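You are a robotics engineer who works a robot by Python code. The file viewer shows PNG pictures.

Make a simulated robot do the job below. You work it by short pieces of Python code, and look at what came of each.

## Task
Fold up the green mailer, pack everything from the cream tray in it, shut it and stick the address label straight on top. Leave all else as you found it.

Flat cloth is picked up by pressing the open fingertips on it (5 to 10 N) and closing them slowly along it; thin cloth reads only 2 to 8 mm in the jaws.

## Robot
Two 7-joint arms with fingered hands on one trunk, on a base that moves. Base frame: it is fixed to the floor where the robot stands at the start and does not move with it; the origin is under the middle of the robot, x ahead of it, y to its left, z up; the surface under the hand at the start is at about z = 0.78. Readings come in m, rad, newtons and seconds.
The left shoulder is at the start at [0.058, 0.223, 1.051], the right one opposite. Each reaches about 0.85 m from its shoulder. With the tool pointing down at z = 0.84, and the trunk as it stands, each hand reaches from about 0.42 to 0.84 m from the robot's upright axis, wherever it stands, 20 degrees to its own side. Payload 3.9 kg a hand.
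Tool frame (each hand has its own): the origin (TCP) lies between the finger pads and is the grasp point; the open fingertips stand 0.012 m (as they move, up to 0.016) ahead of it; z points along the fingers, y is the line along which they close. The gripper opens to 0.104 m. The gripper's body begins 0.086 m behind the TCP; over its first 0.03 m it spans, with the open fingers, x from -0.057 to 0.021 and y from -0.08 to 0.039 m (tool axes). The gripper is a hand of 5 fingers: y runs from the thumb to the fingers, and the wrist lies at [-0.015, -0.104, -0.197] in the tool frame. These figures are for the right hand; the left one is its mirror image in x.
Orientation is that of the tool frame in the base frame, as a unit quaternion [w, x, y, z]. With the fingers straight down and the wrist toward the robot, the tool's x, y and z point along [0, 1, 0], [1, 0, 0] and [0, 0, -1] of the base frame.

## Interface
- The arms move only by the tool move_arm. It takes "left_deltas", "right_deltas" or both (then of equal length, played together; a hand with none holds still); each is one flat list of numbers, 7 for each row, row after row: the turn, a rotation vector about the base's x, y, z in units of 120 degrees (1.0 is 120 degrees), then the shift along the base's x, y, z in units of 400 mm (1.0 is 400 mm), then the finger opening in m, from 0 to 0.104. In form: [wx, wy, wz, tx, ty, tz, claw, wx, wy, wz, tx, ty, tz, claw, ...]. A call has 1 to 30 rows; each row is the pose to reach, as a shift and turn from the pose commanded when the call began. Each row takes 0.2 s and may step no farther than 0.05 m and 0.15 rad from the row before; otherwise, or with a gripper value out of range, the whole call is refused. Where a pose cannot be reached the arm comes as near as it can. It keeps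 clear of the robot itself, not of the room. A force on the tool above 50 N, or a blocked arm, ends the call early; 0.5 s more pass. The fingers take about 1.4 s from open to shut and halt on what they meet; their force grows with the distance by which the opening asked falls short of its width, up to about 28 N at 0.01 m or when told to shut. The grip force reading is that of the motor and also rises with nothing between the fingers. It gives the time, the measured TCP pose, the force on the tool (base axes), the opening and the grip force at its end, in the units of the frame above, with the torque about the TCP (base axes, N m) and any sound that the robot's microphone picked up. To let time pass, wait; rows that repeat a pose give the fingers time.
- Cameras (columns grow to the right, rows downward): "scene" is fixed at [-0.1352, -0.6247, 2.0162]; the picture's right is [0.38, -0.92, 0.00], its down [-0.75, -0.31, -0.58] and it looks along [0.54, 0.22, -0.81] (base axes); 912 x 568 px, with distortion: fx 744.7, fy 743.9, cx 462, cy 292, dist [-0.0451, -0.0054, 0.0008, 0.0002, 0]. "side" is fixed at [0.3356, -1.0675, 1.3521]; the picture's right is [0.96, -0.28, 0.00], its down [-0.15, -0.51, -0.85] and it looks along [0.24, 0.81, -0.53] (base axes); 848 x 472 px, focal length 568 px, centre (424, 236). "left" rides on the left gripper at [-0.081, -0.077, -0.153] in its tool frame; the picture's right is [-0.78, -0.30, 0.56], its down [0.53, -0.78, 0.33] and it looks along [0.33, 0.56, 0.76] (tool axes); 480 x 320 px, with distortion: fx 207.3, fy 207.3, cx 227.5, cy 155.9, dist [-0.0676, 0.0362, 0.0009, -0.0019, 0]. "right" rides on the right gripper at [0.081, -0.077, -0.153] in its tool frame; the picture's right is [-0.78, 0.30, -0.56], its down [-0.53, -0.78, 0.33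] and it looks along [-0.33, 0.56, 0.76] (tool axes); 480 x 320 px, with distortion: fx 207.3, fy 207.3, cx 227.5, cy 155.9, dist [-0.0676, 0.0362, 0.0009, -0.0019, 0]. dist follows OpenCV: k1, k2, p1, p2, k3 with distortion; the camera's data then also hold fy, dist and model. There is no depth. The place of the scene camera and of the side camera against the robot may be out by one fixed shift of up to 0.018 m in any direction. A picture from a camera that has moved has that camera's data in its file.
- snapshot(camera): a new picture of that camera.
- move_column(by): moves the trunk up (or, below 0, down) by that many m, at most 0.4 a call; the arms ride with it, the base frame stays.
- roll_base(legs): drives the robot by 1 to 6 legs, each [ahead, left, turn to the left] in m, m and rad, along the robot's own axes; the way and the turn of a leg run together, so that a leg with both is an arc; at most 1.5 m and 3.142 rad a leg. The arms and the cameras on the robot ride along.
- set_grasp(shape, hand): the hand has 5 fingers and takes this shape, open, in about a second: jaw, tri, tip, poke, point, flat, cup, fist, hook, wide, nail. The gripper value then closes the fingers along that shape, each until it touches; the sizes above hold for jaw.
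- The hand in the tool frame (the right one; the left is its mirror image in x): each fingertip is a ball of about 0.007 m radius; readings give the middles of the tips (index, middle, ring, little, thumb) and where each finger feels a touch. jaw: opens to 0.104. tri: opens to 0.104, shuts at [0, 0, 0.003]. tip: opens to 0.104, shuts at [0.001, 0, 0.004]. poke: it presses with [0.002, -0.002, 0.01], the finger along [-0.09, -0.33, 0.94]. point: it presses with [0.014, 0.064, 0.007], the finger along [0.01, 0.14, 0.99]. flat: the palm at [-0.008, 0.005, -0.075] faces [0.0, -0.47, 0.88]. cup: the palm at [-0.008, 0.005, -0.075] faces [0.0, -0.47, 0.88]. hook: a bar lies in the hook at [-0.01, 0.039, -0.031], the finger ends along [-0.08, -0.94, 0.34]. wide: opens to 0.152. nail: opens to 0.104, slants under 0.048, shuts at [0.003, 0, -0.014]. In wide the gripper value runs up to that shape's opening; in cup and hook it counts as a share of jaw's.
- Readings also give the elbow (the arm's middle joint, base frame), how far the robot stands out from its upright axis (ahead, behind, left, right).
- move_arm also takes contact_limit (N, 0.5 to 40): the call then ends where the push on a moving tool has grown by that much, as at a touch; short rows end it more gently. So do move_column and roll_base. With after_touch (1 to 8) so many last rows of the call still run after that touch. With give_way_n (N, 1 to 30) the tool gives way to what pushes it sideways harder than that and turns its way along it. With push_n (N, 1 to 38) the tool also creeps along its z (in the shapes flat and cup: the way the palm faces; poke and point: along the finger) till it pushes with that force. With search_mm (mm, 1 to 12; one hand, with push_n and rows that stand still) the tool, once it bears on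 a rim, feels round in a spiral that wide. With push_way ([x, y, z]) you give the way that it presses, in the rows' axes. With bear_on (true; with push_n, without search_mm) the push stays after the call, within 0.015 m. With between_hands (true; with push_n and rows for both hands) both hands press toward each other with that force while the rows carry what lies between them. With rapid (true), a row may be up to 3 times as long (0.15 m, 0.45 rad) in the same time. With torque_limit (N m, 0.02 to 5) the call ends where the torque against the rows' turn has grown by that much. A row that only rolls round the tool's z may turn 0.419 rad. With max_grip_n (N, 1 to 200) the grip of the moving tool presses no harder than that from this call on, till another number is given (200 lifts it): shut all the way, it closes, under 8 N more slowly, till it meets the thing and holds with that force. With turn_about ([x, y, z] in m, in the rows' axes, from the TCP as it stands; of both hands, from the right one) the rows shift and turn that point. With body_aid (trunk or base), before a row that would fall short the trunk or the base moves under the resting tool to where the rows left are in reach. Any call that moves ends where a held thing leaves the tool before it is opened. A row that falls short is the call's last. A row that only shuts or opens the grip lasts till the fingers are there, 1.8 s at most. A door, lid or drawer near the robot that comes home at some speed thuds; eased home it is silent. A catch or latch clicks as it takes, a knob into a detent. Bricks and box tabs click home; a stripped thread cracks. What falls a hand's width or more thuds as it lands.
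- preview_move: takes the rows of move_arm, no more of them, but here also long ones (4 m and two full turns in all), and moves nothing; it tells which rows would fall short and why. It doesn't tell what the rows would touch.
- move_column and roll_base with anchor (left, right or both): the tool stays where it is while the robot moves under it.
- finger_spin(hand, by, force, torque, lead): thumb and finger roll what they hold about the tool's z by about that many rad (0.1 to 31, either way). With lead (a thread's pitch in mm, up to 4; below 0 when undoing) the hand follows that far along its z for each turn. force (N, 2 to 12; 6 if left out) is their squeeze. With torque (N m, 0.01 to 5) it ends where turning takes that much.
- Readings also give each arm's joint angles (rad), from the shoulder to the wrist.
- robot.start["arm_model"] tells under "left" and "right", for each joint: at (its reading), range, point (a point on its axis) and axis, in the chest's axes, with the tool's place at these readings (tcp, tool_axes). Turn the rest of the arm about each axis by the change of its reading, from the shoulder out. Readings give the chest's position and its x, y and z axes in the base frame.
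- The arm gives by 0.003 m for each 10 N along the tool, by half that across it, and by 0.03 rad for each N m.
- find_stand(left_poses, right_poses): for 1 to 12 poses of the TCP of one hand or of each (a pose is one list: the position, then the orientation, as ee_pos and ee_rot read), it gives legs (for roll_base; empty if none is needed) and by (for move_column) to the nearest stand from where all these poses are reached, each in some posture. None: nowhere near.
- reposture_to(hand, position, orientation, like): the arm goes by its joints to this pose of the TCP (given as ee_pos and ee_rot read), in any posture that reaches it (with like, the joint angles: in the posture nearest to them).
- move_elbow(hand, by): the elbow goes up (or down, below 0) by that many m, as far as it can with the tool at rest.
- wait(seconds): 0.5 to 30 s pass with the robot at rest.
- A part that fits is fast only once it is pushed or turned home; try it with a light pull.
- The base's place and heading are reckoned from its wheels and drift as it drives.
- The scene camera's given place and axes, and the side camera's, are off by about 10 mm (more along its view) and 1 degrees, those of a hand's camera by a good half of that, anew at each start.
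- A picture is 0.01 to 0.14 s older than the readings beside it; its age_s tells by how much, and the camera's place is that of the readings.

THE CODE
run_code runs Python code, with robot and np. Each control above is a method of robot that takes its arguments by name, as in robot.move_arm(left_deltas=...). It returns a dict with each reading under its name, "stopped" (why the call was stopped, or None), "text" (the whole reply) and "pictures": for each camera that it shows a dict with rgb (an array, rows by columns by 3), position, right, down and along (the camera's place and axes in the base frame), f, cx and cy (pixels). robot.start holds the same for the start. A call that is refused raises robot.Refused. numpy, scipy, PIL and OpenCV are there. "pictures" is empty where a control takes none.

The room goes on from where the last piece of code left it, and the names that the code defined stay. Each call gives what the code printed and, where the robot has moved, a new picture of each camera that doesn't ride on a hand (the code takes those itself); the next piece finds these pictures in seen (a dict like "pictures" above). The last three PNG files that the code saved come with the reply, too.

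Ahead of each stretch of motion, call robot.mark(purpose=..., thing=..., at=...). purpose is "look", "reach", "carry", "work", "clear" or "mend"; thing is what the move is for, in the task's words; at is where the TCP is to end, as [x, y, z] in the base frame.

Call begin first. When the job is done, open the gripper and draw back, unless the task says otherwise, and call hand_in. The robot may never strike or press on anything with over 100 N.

Request:
begin()

```text
The code runs in /workdir/runs/start0.
time: 0.0
left_ee_pos: [0.5027, -0.027, 0.9954]
left_ee_rot: [-0.001, 0.706, 0.708, 0.0]
left_contact_force: [0.2, -0.1, 0.7]
left_moment: [-0.01, 0.04, -0.01]
left_grip_width: 0.1037
left_grasp_force: 0.0
left_shape: jaw
left_fingertips: [[-0.006, 0.0576, 0.0031], [0.0112, 0.0589, 0.0037], [0.0277, 0.0595, 0.0001], [0.0423, 0.057, -0.0185], [0.0002, -0.0587, 0.0011]]
left_joint angles: [1.663, 0.131, -1.023, 1.744, 0.862, -2.011, 1.243]
left_elbow: [0.385, 0.249, 1.037]
right_ee_pos: [0.3702, -0.4624, 1.054]
right_ee_rot: [-0.001, 0.707, 0.708, 0.0]
right_contact_force: [0.3, -0.1, 0.5]
right_moment: [0.01, 0.0, -0.01]
right_grip_width: 0.1037
right_grasp_force: 0.1
right_shape: jaw
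right_fingertips: [[0.006, 0.0588, 0.0035], [-0.0108, 0.0586, 0.0046], [-0.0275, 0.0589, 0.0002], [-0.0429, 0.0573, -0.0188], [0.0001, -0.0585, 0.0022]]
right_joint angles: [0.908, 2.032, -0.347, 1.965, 1.93, -1.194, 0.22]
right_elbow: [-0.0223, -0.5199, 1.1628]
trunk travel left (down, up): [-0.175, 0.216]
robot x, y, heading: [0.0022, 0.0006, -0.007]
stands out: [0.579, 0.424, 0.311, 0.593]
chest position: [0.0193, -0.0026, 1.0568]
chest axes: [[0.9859, 0.0004, -0.1675], [0.0, 1.0, 0.0021], [0.1675, -0.0021, 0.9859]]
at 0 s; pictures: scene, side
```

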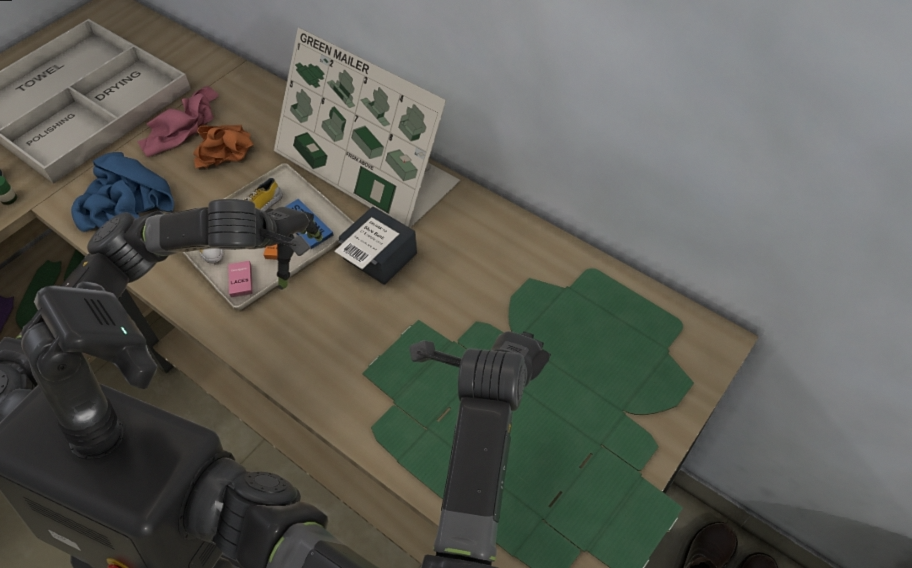

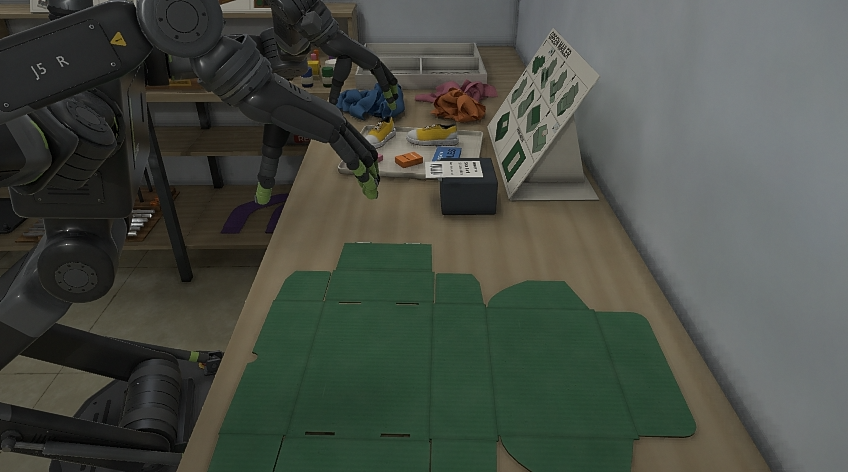

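```python
from PIL import Image
import cv2, json
print(robot.start.keys())
print(robot.start['arm_model'])
P={}
for c in ['scene','side','left','right']:
    r=robot.snapshot(camera=c)
    p=r['pictures'][c]
    P[c]=p
    print(c,{k:v for k,v in p.items() if k!='rgb'})
    Image.fromarray(p['rgb']).save(f'{c}0.png')
im=Image.fromarray(P['scene']['rgb']).crop((260,15,460,235)).resize((1200,1320),Image.LANCZOS); im.save('card.png')
Image.fromarray(P['left']['rgb']).resize((1440,960),Image.LANCZOS).save('l.png')
Image.fromarray(P['right']['rgb']).resize((1440,960),Image.LANCZOS).save('r.png')
```

```text
dict_keys(['stopped', 'text', 'time', 'left_ee_pos', 'left_ee_rot', 'left_contact_force', 'left_moment', 'left_grip_width', 'left_grasp_force', 'left_shape', 'left_fingertips', 'left_joint angles', 'left_elbow', 'right_ee_pos', 'right_ee_rot', 'right_contact_force', 'right_moment', 'right_grip_width', 'right_grasp_force', 'right_shape', 'right_fingertips', 'right_joint angles', 'right_elbow', 'trunk travel left (down, up)', 'robot x, y, heading', 'stands out', 'chest position', 'chest axes', 'pictures', 'arm_model'])
{'left': {'at': [1.6633, 0.13107, -1.02364, 1.74428, 0.86167, -2.00992, 1.2432], 'range': [[-1.15192, 2.96706], [-0.40143, 2.56563], [-2.56563, 2.56563], [0.03491, 2.51327], [-2.86234, 2.86234], [-2.00713, 2.00713], [-3.00197, 3.00197]], 'point': [[0.0389, 0.1558, 0.0002], [0.039, 0.2253, 0.0], [0.136, 0.2381, 0.0091], [0.3636, 0.2511, 0.0409], [0.3727, 0.168, 0.0935], [0.3503, -0.0079, 0.1976], [0.3902, -0.008, 0.1599]], 'axis': [[-0.0004, -1.0, 0.0021], [-0.0934, 0.0021, 0.9956], [-0.9871, -0.1305, -0.0923], [0.1472, -0.5177, -0.8428], [0.1092, 0.8554, -0.5063], [-0.6503, -0.3238, -0.6873], [-0.7269, 0.0022, 0.6867]], 'slides': [False, False, False, False,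 False, False, False], 'tcp': [0.4862, -0.0235, 0.0207], 'tool_axes': [[0.0001, 1.0, -0.0032], [0.9859, 0.0004, 0.1673], [0.1673, -0.0031, -0.9859]]}, 'right': {'at': [0.90792, 2.03156, -0.3475, 1.96507, 1.92946, -1.19398, 0.22044], 'range': [[-1.15192, 2.96706], [-0.40143, 2.56563], [-2.56563, 2.56563], [0.03491, 2.51327], [-2.86234, 2.86234], [-2.00713, 2.00713], [-3.00197, 3.00197]], 'point': [[0.0388, -0.1513, 0.0008], [0.0388, -0.2208, 0.001], [0.0043, -0.3088, 0.028], [-0.0598, -0.517, 0.1022], [0.0262, -0.5149, 0.1508], [0.2093, -0.4728, 0.2344], [0.2493, -0.4728, 0.1966]], 'axis': [[-0.0004, -1.0, 0.0021], [-0.6147, -0.0014, -0.7888], [-0.351, -0.895, 0.2752], [-0.4548, 0.4199, 0.7854], [0.8905, 0.2049, 0.4062], [0.1506, -0.9753, 0.1616], [0.7268, -0.0016, -0.6868]], 'slides': [False, False, False, False, False, False, False], 'tcp': [0.3452, -0.4582, 0.0573], 'tool_axes': [[-0.0005, 1.0, -0.0028], [0.9859, 0.0009, 0.1672], [0.1672, -0.0026, -0.9859]]}}
scene {'position': array([-0.1352, -0.6247,  2.0162]), 'right': array([ 0.3839, -0.9234,  0.    ]), 'down': array([-0.7521, -0.3127, -0.5801]), 'along': array([ 0.5356,  0.2227, -0.8145]), 'f': 744.7, 'cx': 462.0, 'cy': 292.0, 'fy': 743.9, 'dist': array([-0.0451, -0.0054,  0.0008,  0.0002,  0.    ]), 'model': 'radial', 'age_s': 0.081}
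side {'position': array([ 0.3356, -1.0675,  1.3521]), 'right': array([ 0.9605, -0.2781,  0.    ]), 'down': array([-0.1472, -0.5083, -0.8485]), 'along': array([ 0.236 ,  0.815 , -0.5292]), 'f': 567.8, 'cx': 424.0, 'cy': 236.0, 'age_s': 0.093}
left {'position': array([ 0.4267, -0.1096,  1.1465]), 'right': array([-0.2961, -0.7758, -0.5572]), 'down': array([-0.7777,  0.5344, -0.3309]), 'along': array([ 0.5545,  0.3353, -0.7616]), 'f': 207.3, 'cx': 227.5, 'cy': 155.9, 'fy': 207.3, 'dist': array([-0.0676,  0.0362,  0.0009, -0.0019,  0.    ]), 'model': 'radial', 'age_s': 0.073}
right {'position': array([ 0.2938, -0.382 ,  1.2059]), 'right': array([ 0.2966, -0.7768,  0.5556]), 'down': array([-0.7765, -0.5349, -0.3332]), 'along': array([ 0.5561, -0.3326, -0.7617]), 'f': 207.3, 'cx': 227.5, 'cy': 155.9, 'fy': 207.3, 'dist': array([-0.0676,  0.0362,  0.0009, -0.0019,  0.    ]), 'model': 'radial', 'age_s': 0.081}
at 0 s; pictures: card.png, l.png, r.png
```

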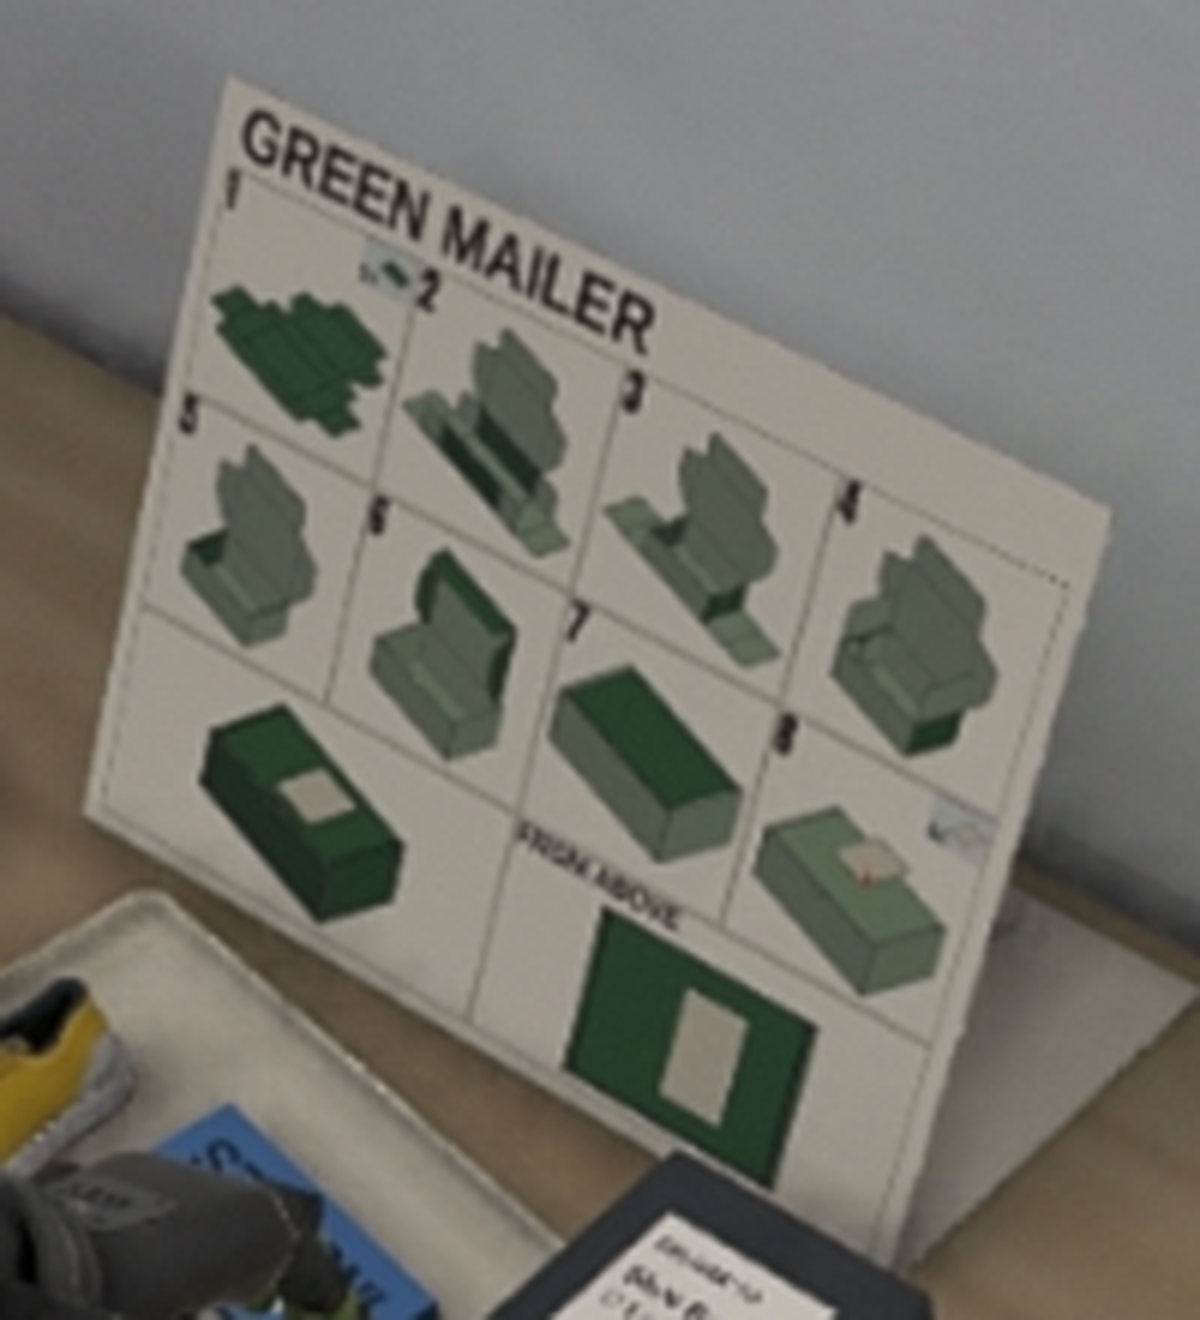

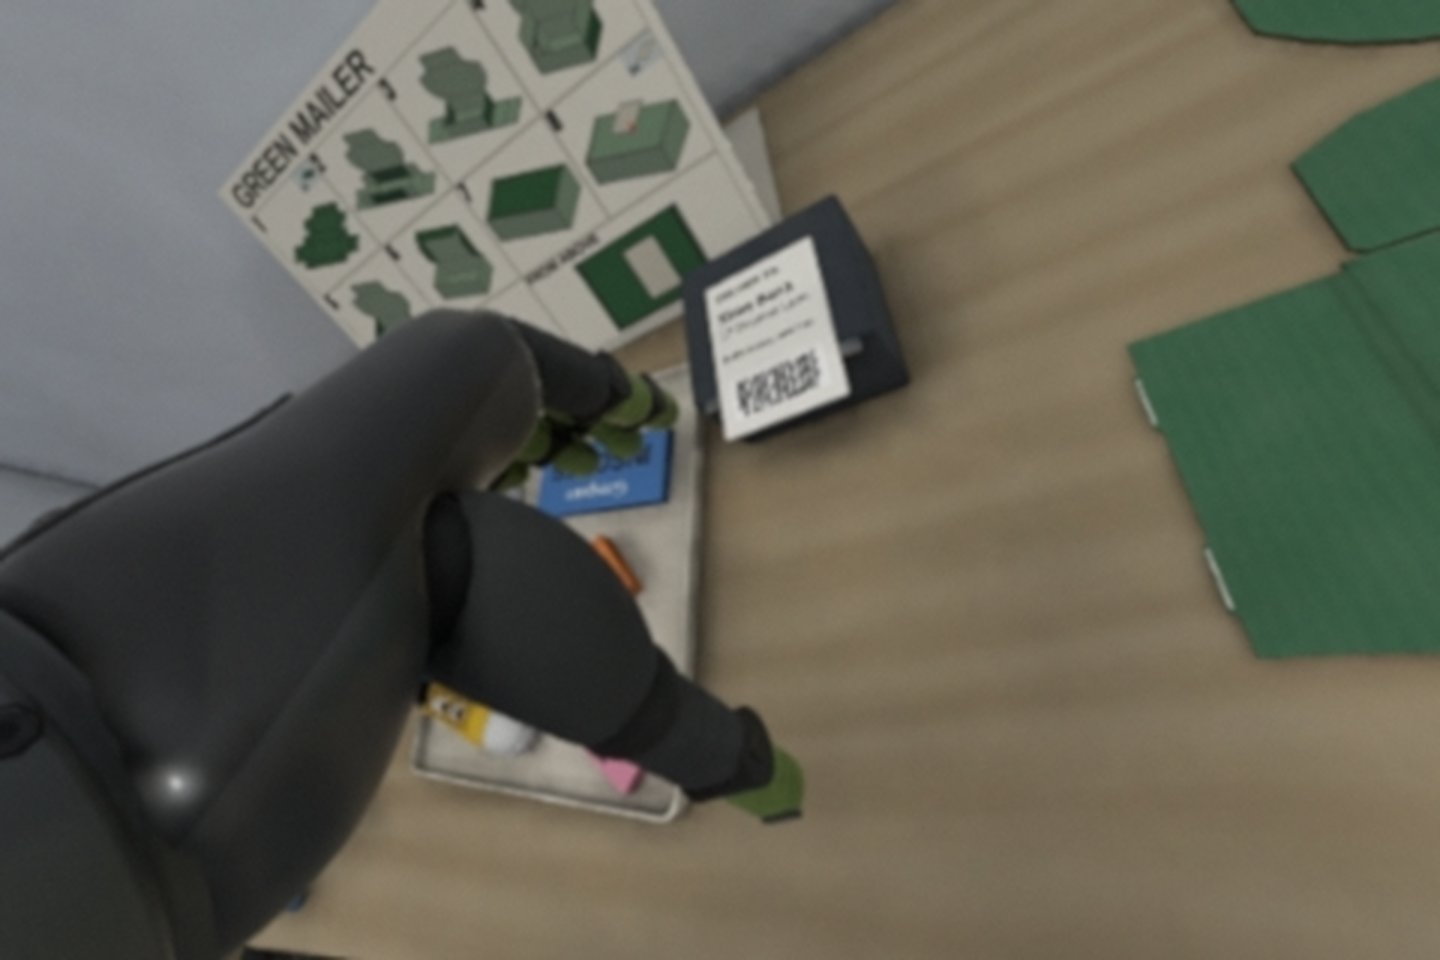

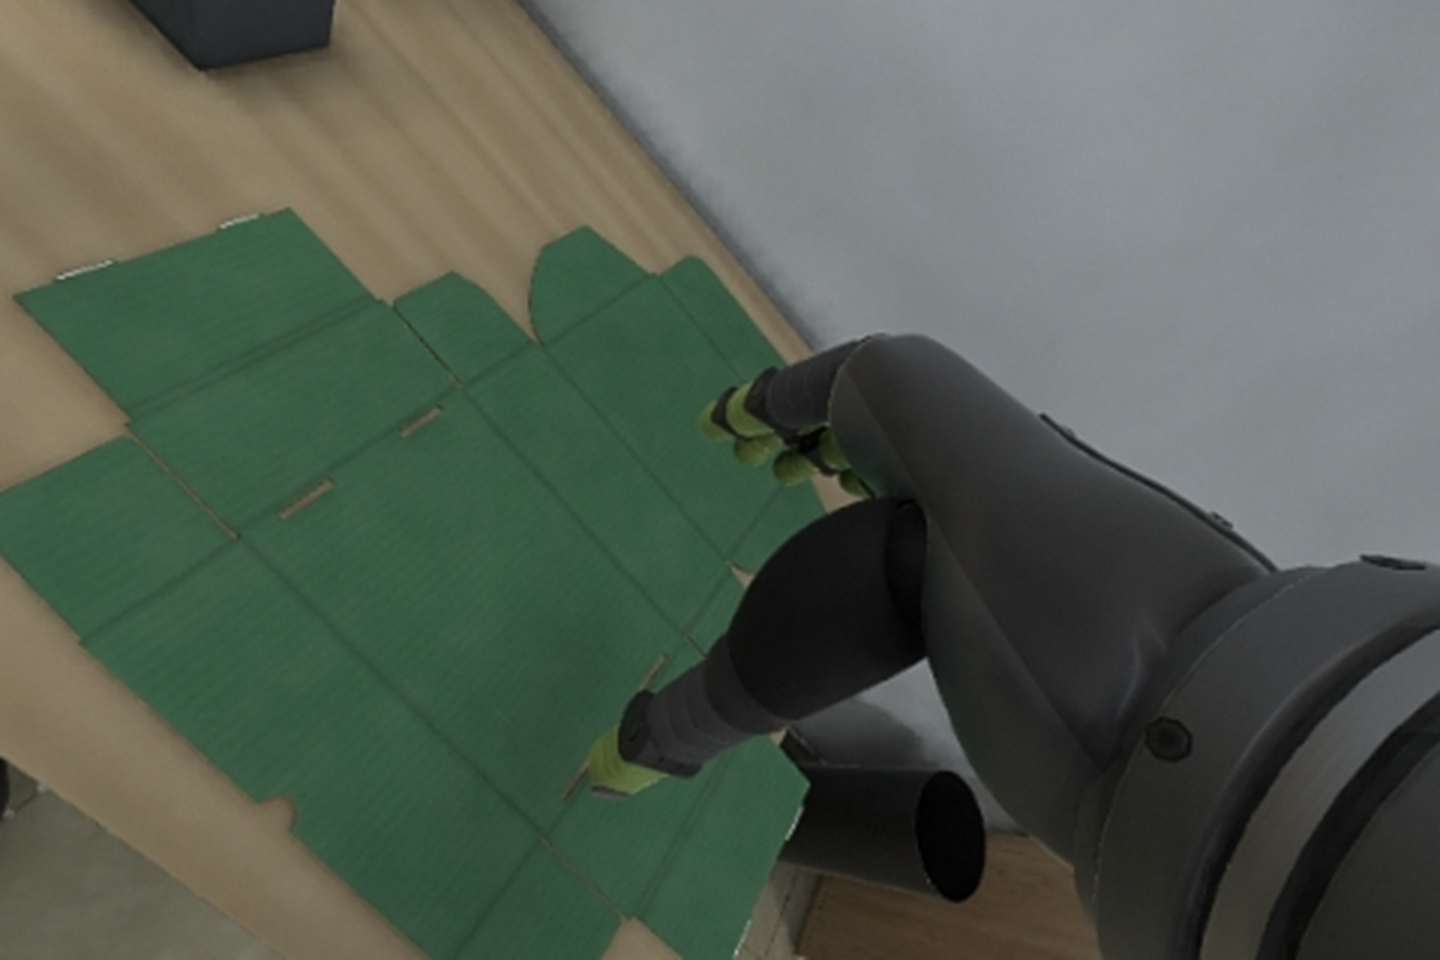

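```python
def camK(p):
    K=np.array([[p['f'],0,p['cx']],[0,p.get('fy',p['f']),p['cy']],[0,0,1.]])
    d=np.array(p.get('dist',np.zeros(5)),float)
    R=np.array([p['right'],p['down'],p['along']],float)
    return K,d,R,np.array(p['position'],float)
def proj(p,X):
    K,d,R,c=camK(p)
    X=np.asarray(X,float); sh=X.shape[:-1]
    Y=(X.reshape(-1,3)-c)@R.T
    x=Y[:,0]/Y[:,2]; y=Y[:,1]/Y[:,2]; r2=x*x+y*y
    k=1+d[0]*r2+d[1]*r2*r2+d[4]*r2**3
    xd=x*k+2*d[2]*x*y+d[3]*(r2+2*x*x); yd=y*k+d[2]*(r2+2*y*y)+2*d[3]*x*y
    uv=np.stack([K[0,0]*xd+K[0,2],K[1,1]*yd+K[1,2]],-1)
    uv[(Y[:,2]<=0.01)|(r2>3)]=-1000
    return uv.reshape(sh+(2,))
def ray(p,uv):
    K,d,R,c=camK(p)
    n=cv2.undistortPointsIter(np.array(uv,float).reshape(-1,1,2),K,d,None,None,(cv2.TERM_CRITERIA_COUNT|cv2.TERM_CRITERIA_EPS,50,1e-9)).reshape(-1,2)
    v=np.c_[n,np.ones(len(n))]@R
    return c,v/np.linalg.norm(v,axis=1,keepdims=True)
def onz(p,uv,z):
    c,v=ray(p,uv)
    return (c+v*((z-c[2])/v[:,2])[:,None]).squeeze()
def tri(obs):
    A=np.zeros((3,3));b=np.zeros(3)
    for p,uv in obs:
        c,v=ray(p,uv);v=v[0];M=np.eye(3)-np.outer(v,v);A+=M;b+=M@c
    X=np.linalg.solve(A,b)
    return X,[np.round(proj(p,X)-np.array(uv),1) for p,uv in obs]
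def top(p,z,x0,x1,y0,y1,s=1500,grid=0.05,gain=1.5):
    # image up = +x, left=+y
    xs=np.arange(x1,x0,-1/s); ys=np.arange(y1,y0,-1/s)
    X=np.stack(np.meshgrid(xs,ys,indexing='ij')+[np.full((len(xs),len(ys)),z)],-1) if isinstance(np.meshgrid(xs,ys),list) else np.stack(list(np.meshgrid(xs,ys,indexing='ij'))+[np.full((len(xs),len(ys)),z)],-1)
    uv=proj(p,X).astype(np.float32)
    im=cv2.remap(p['rgb'],uv[...,0],uv[...,1],cv2.INTER_CUBIC)
    im=np.clip(im.astype(float)*gain,0,255).astype(np.uint8).copy()
    if grid:
        for x in np.arange(np.ceil(x0/grid)*grid,x1,grid):
            r=int(round((x1-x)*s))
            cv2.putText(im,f'{x:.2f}',(2,r-2),0,0.45,(255,255,0),1)
            for y in np.arange(np.ceil(y0/grid)*grid,y1,grid):
                cc=int(round((y1-y)*s)); cv2.drawMarker(im,(cc,r),(255,255,0),cv2.MARKER_CROSS,7,1)
        for y in np.arange(np.ceil(y0/grid)*grid,y1,grid):
            cc=int(round((y1-y)*s)); cv2.putText(im,f'{y:.2f}',(cc-20,14),0,0.45,(255,255,0),1)
    return im
def save(im,n): Image.fromarray(im).save(n)
for c in ['scene','side','right']:
    save(top(P[c],0.78,0.2,0.9,-0.95,-0.05),f't_{c}.png')
```

```text
at 0 s; pictures: t_scene.png, t_side.png, t_right.png
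```

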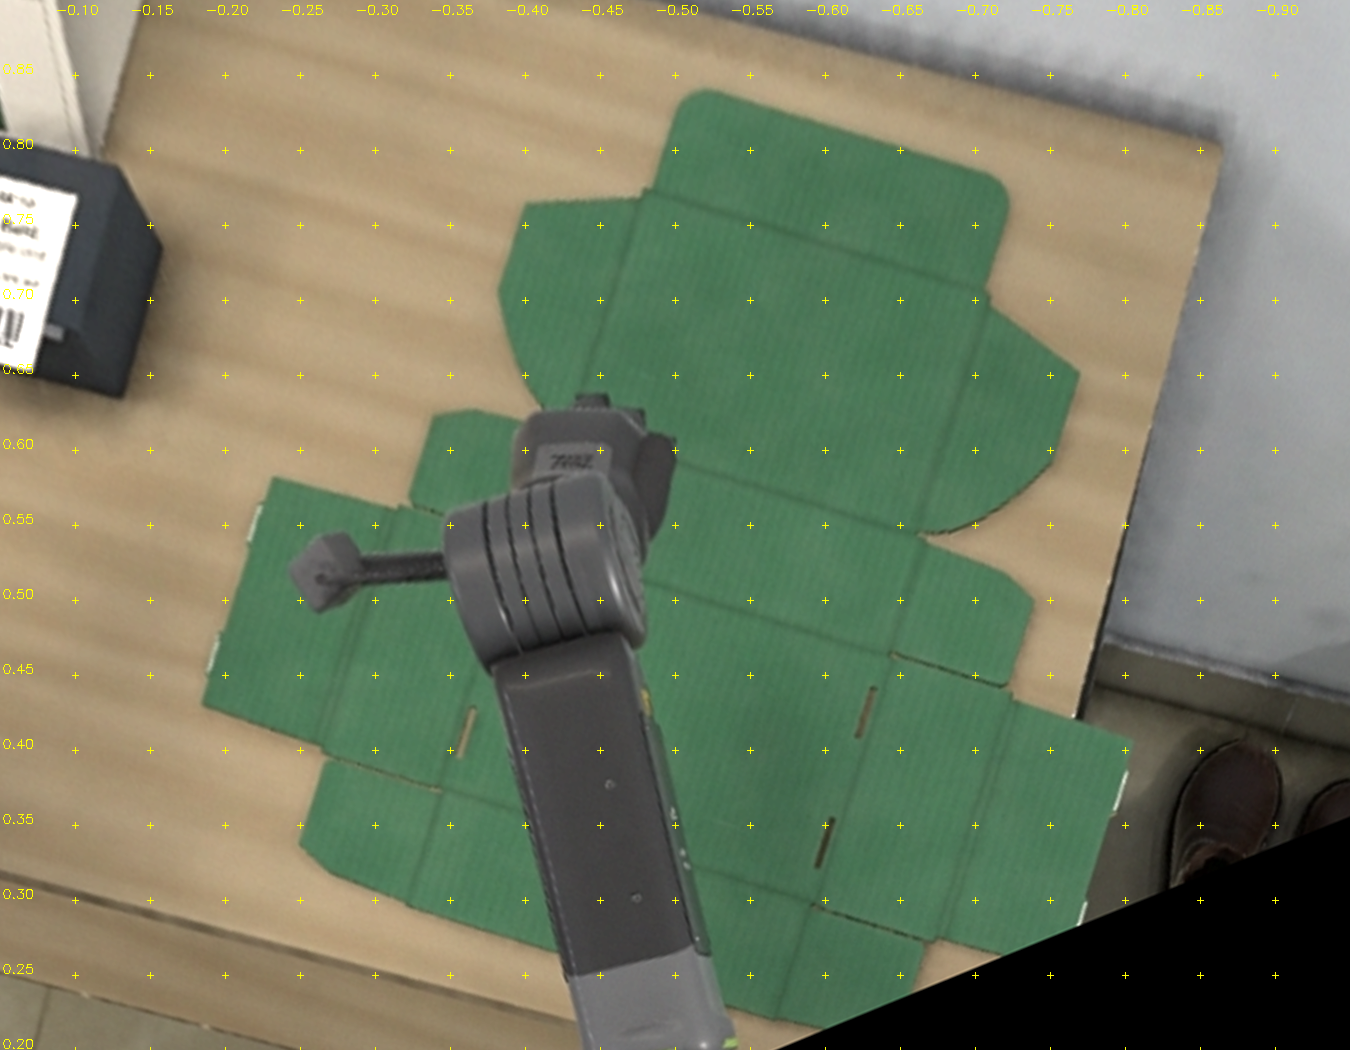

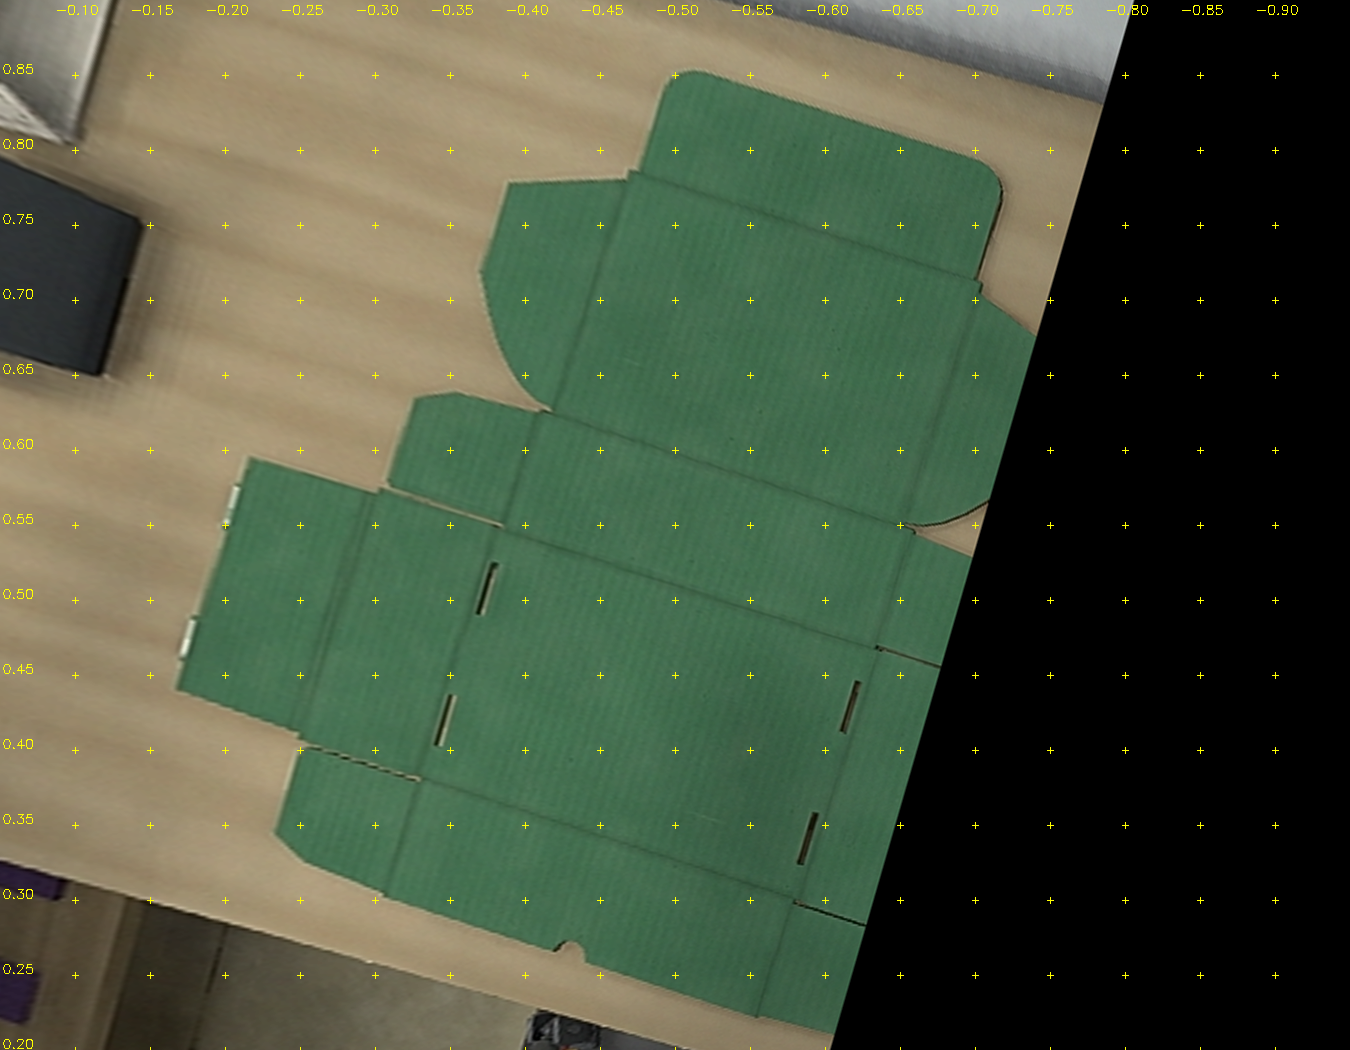

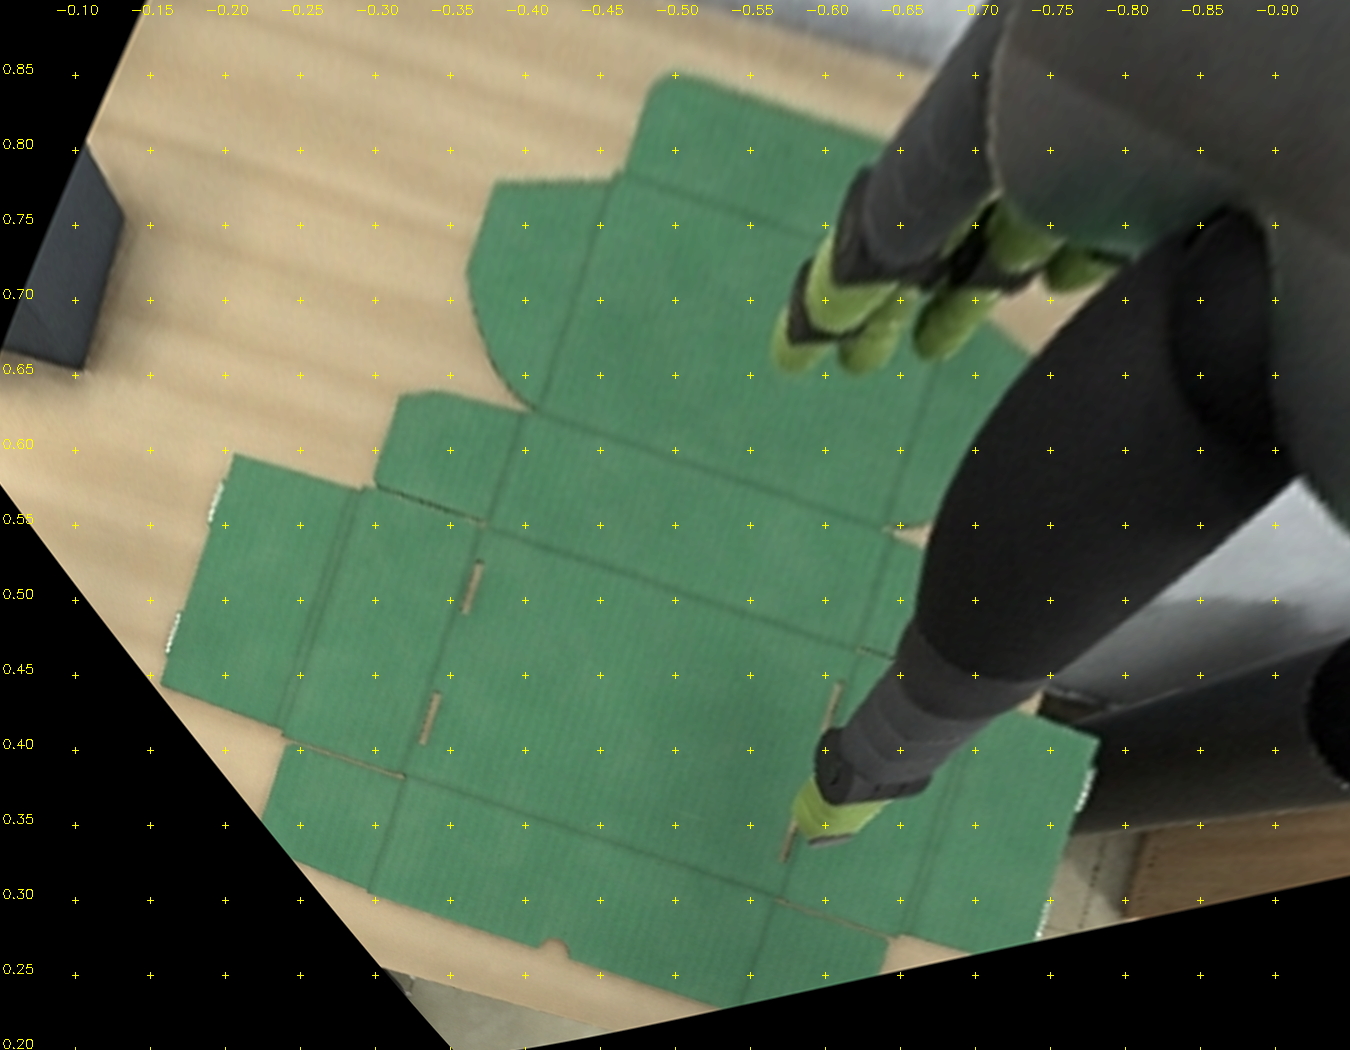

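```python
save(top(P['scene'],0.78,0.0,1.2,-1.0,0.7,s=800,grid=0.1),'a.png')
Image.fromarray(P['scene']['rgb']).crop((170,150,430,320)).resize((1560,1020),Image.LANCZOS).save('b.png')
Image.fromarray(P['side']['rgb']).crop((320,20,620,230)).resize((1500,1050),Image.LANCZOS).save('c.png')
```

```text
at 0 s; pictures: a.png, b.png, c.png
```

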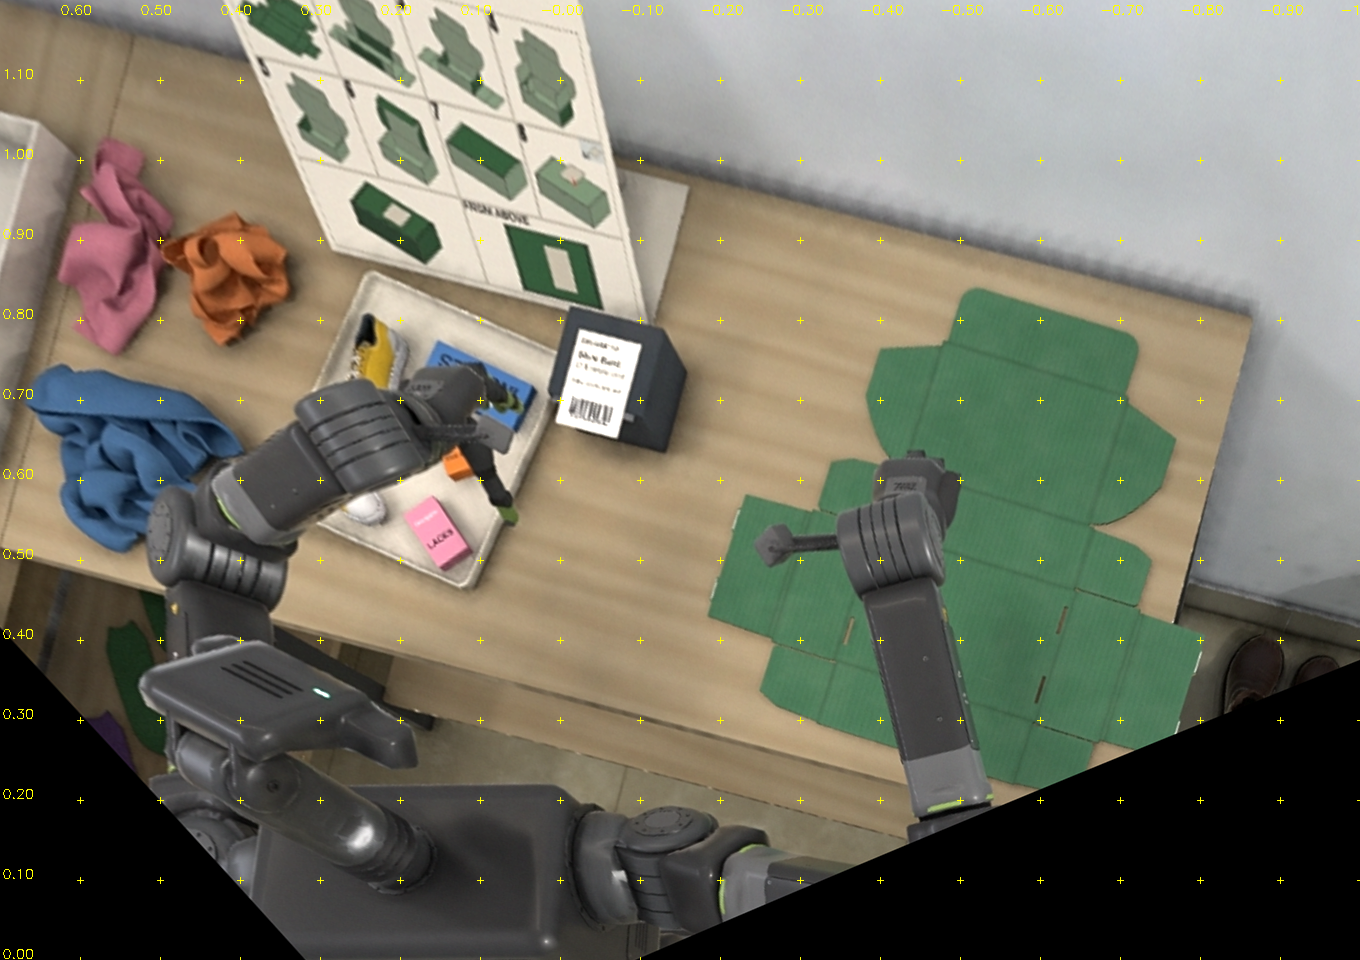

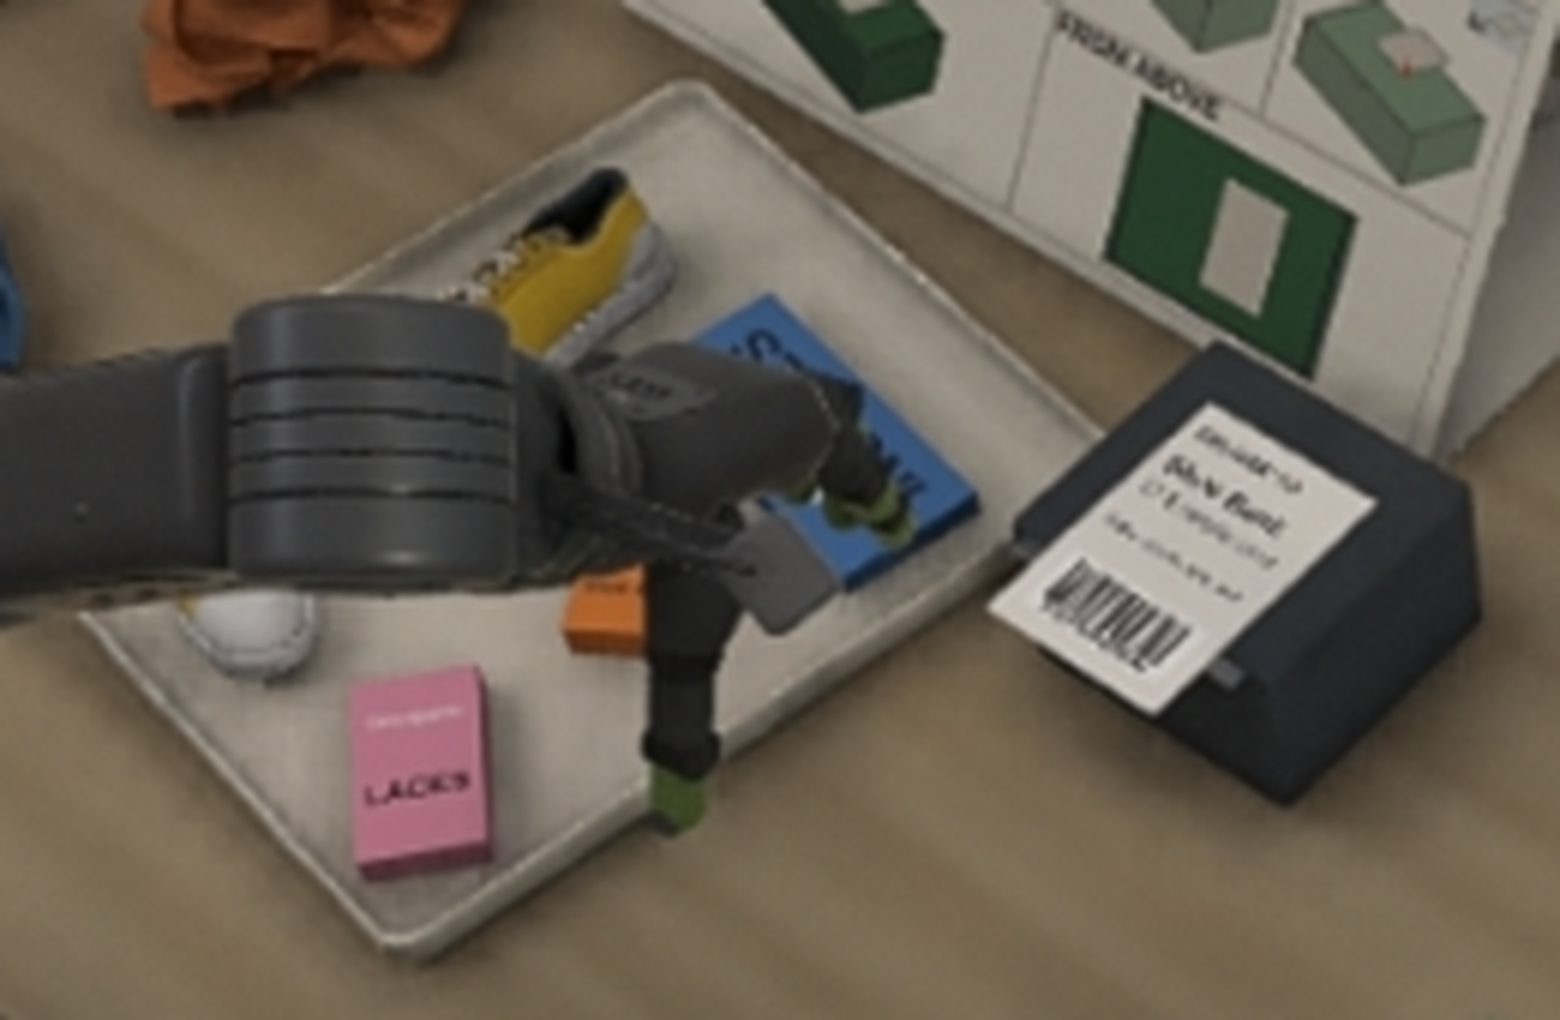

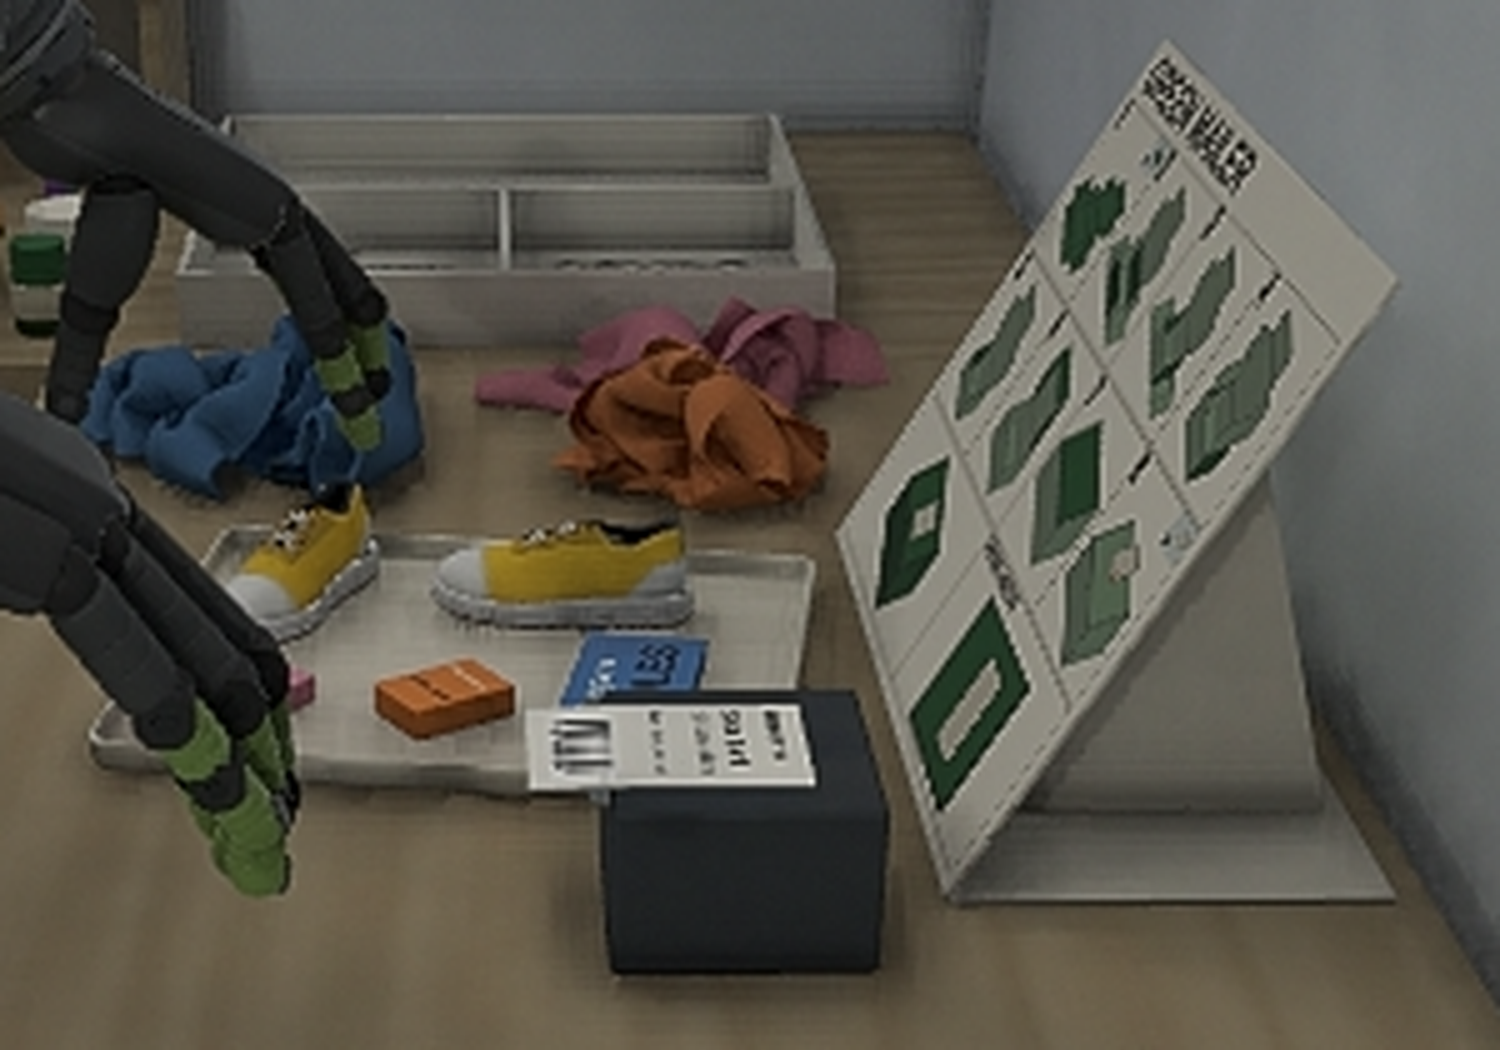

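```python
def rectF(p,org,ax_r,ax_u,r0,r1,u0,u1,s=3000,grid=0.02,gain=1.6):
    # generic plane: image right = ax_r, image up = ax_u
    rs=np.arange(r0,r1,1/s); us=np.arange(u1,u0,-1/s)
    X=np.asarray(org)[None,None]+rs[None,:,None]*np.asarray(ax_r)+us[:,None,None]*np.asarray(ax_u)
    uv=proj(p,X).astype(np.float32)
    im=cv2.remap(p['rgb'],uv[...,0],uv[...,1],cv2.INTER_CUBIC)
    im=np.clip(im.astype(float)*gain,0,255).astype(np.uint8).copy()
    if grid:
        for u in np.arange(np.ceil(u0/grid)*grid,u1,grid):
            r=int(round((u1-u)*s)); cv2.putText(im,f'{u:.2f}',(2,r+4),0,0.4,(255,255,0),1)
            for y in np.arange(np.ceil(r0/grid)*grid,r1,grid):
                cc=int(round((y-r0)*s)); cv2.drawMarker(im,(cc,r),(255,255,0),cv2.MARKER_CROSS,5,1)
        for y in np.arange(np.ceil(r0/grid)*grid,r1,grid):
            cc=int(round((y-r0)*s)); cv2.putText(im,f'{y:.2f}',(cc-16,12),0,0.4,(255,255,0),1)
    return im
def px2w(c,r): return np.array([0.9-r/1500,-0.05-c/1500,0.78])
cen=np.mean([px2w(*q) for q in [(501,526),(420,778),(877,648),(795,902)]],0); th=np.radians(-18)
U=np.array([np.cos(th),np.sin(th),0]);V=np.array([-np.sin(th),np.cos(th),0])
print(cen)
save(rectF(P['side'],cen,-V,U,-0.33,0.2,-0.22,0.45,s=2200,gain=2),'a.png')
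Image.fromarray(np.clip(P['side']['rgb']*1.8,0,255).astype(np.uint8)).crop((200,230,480,472)).resize((1400,1210),Image.LANCZOS).save('b.png')
Image.fromarray(np.clip(P['side']['rgb']*1.8,0,255).astype(np.uint8)).crop((460,260,740,472)).resize((1400,1060),Image.LANCZOS).save('c.png')
```

```text
[ 0.42433333 -0.48216667  0.78      ]
at 0 s; pictures: a.png, b.png, c.png
```

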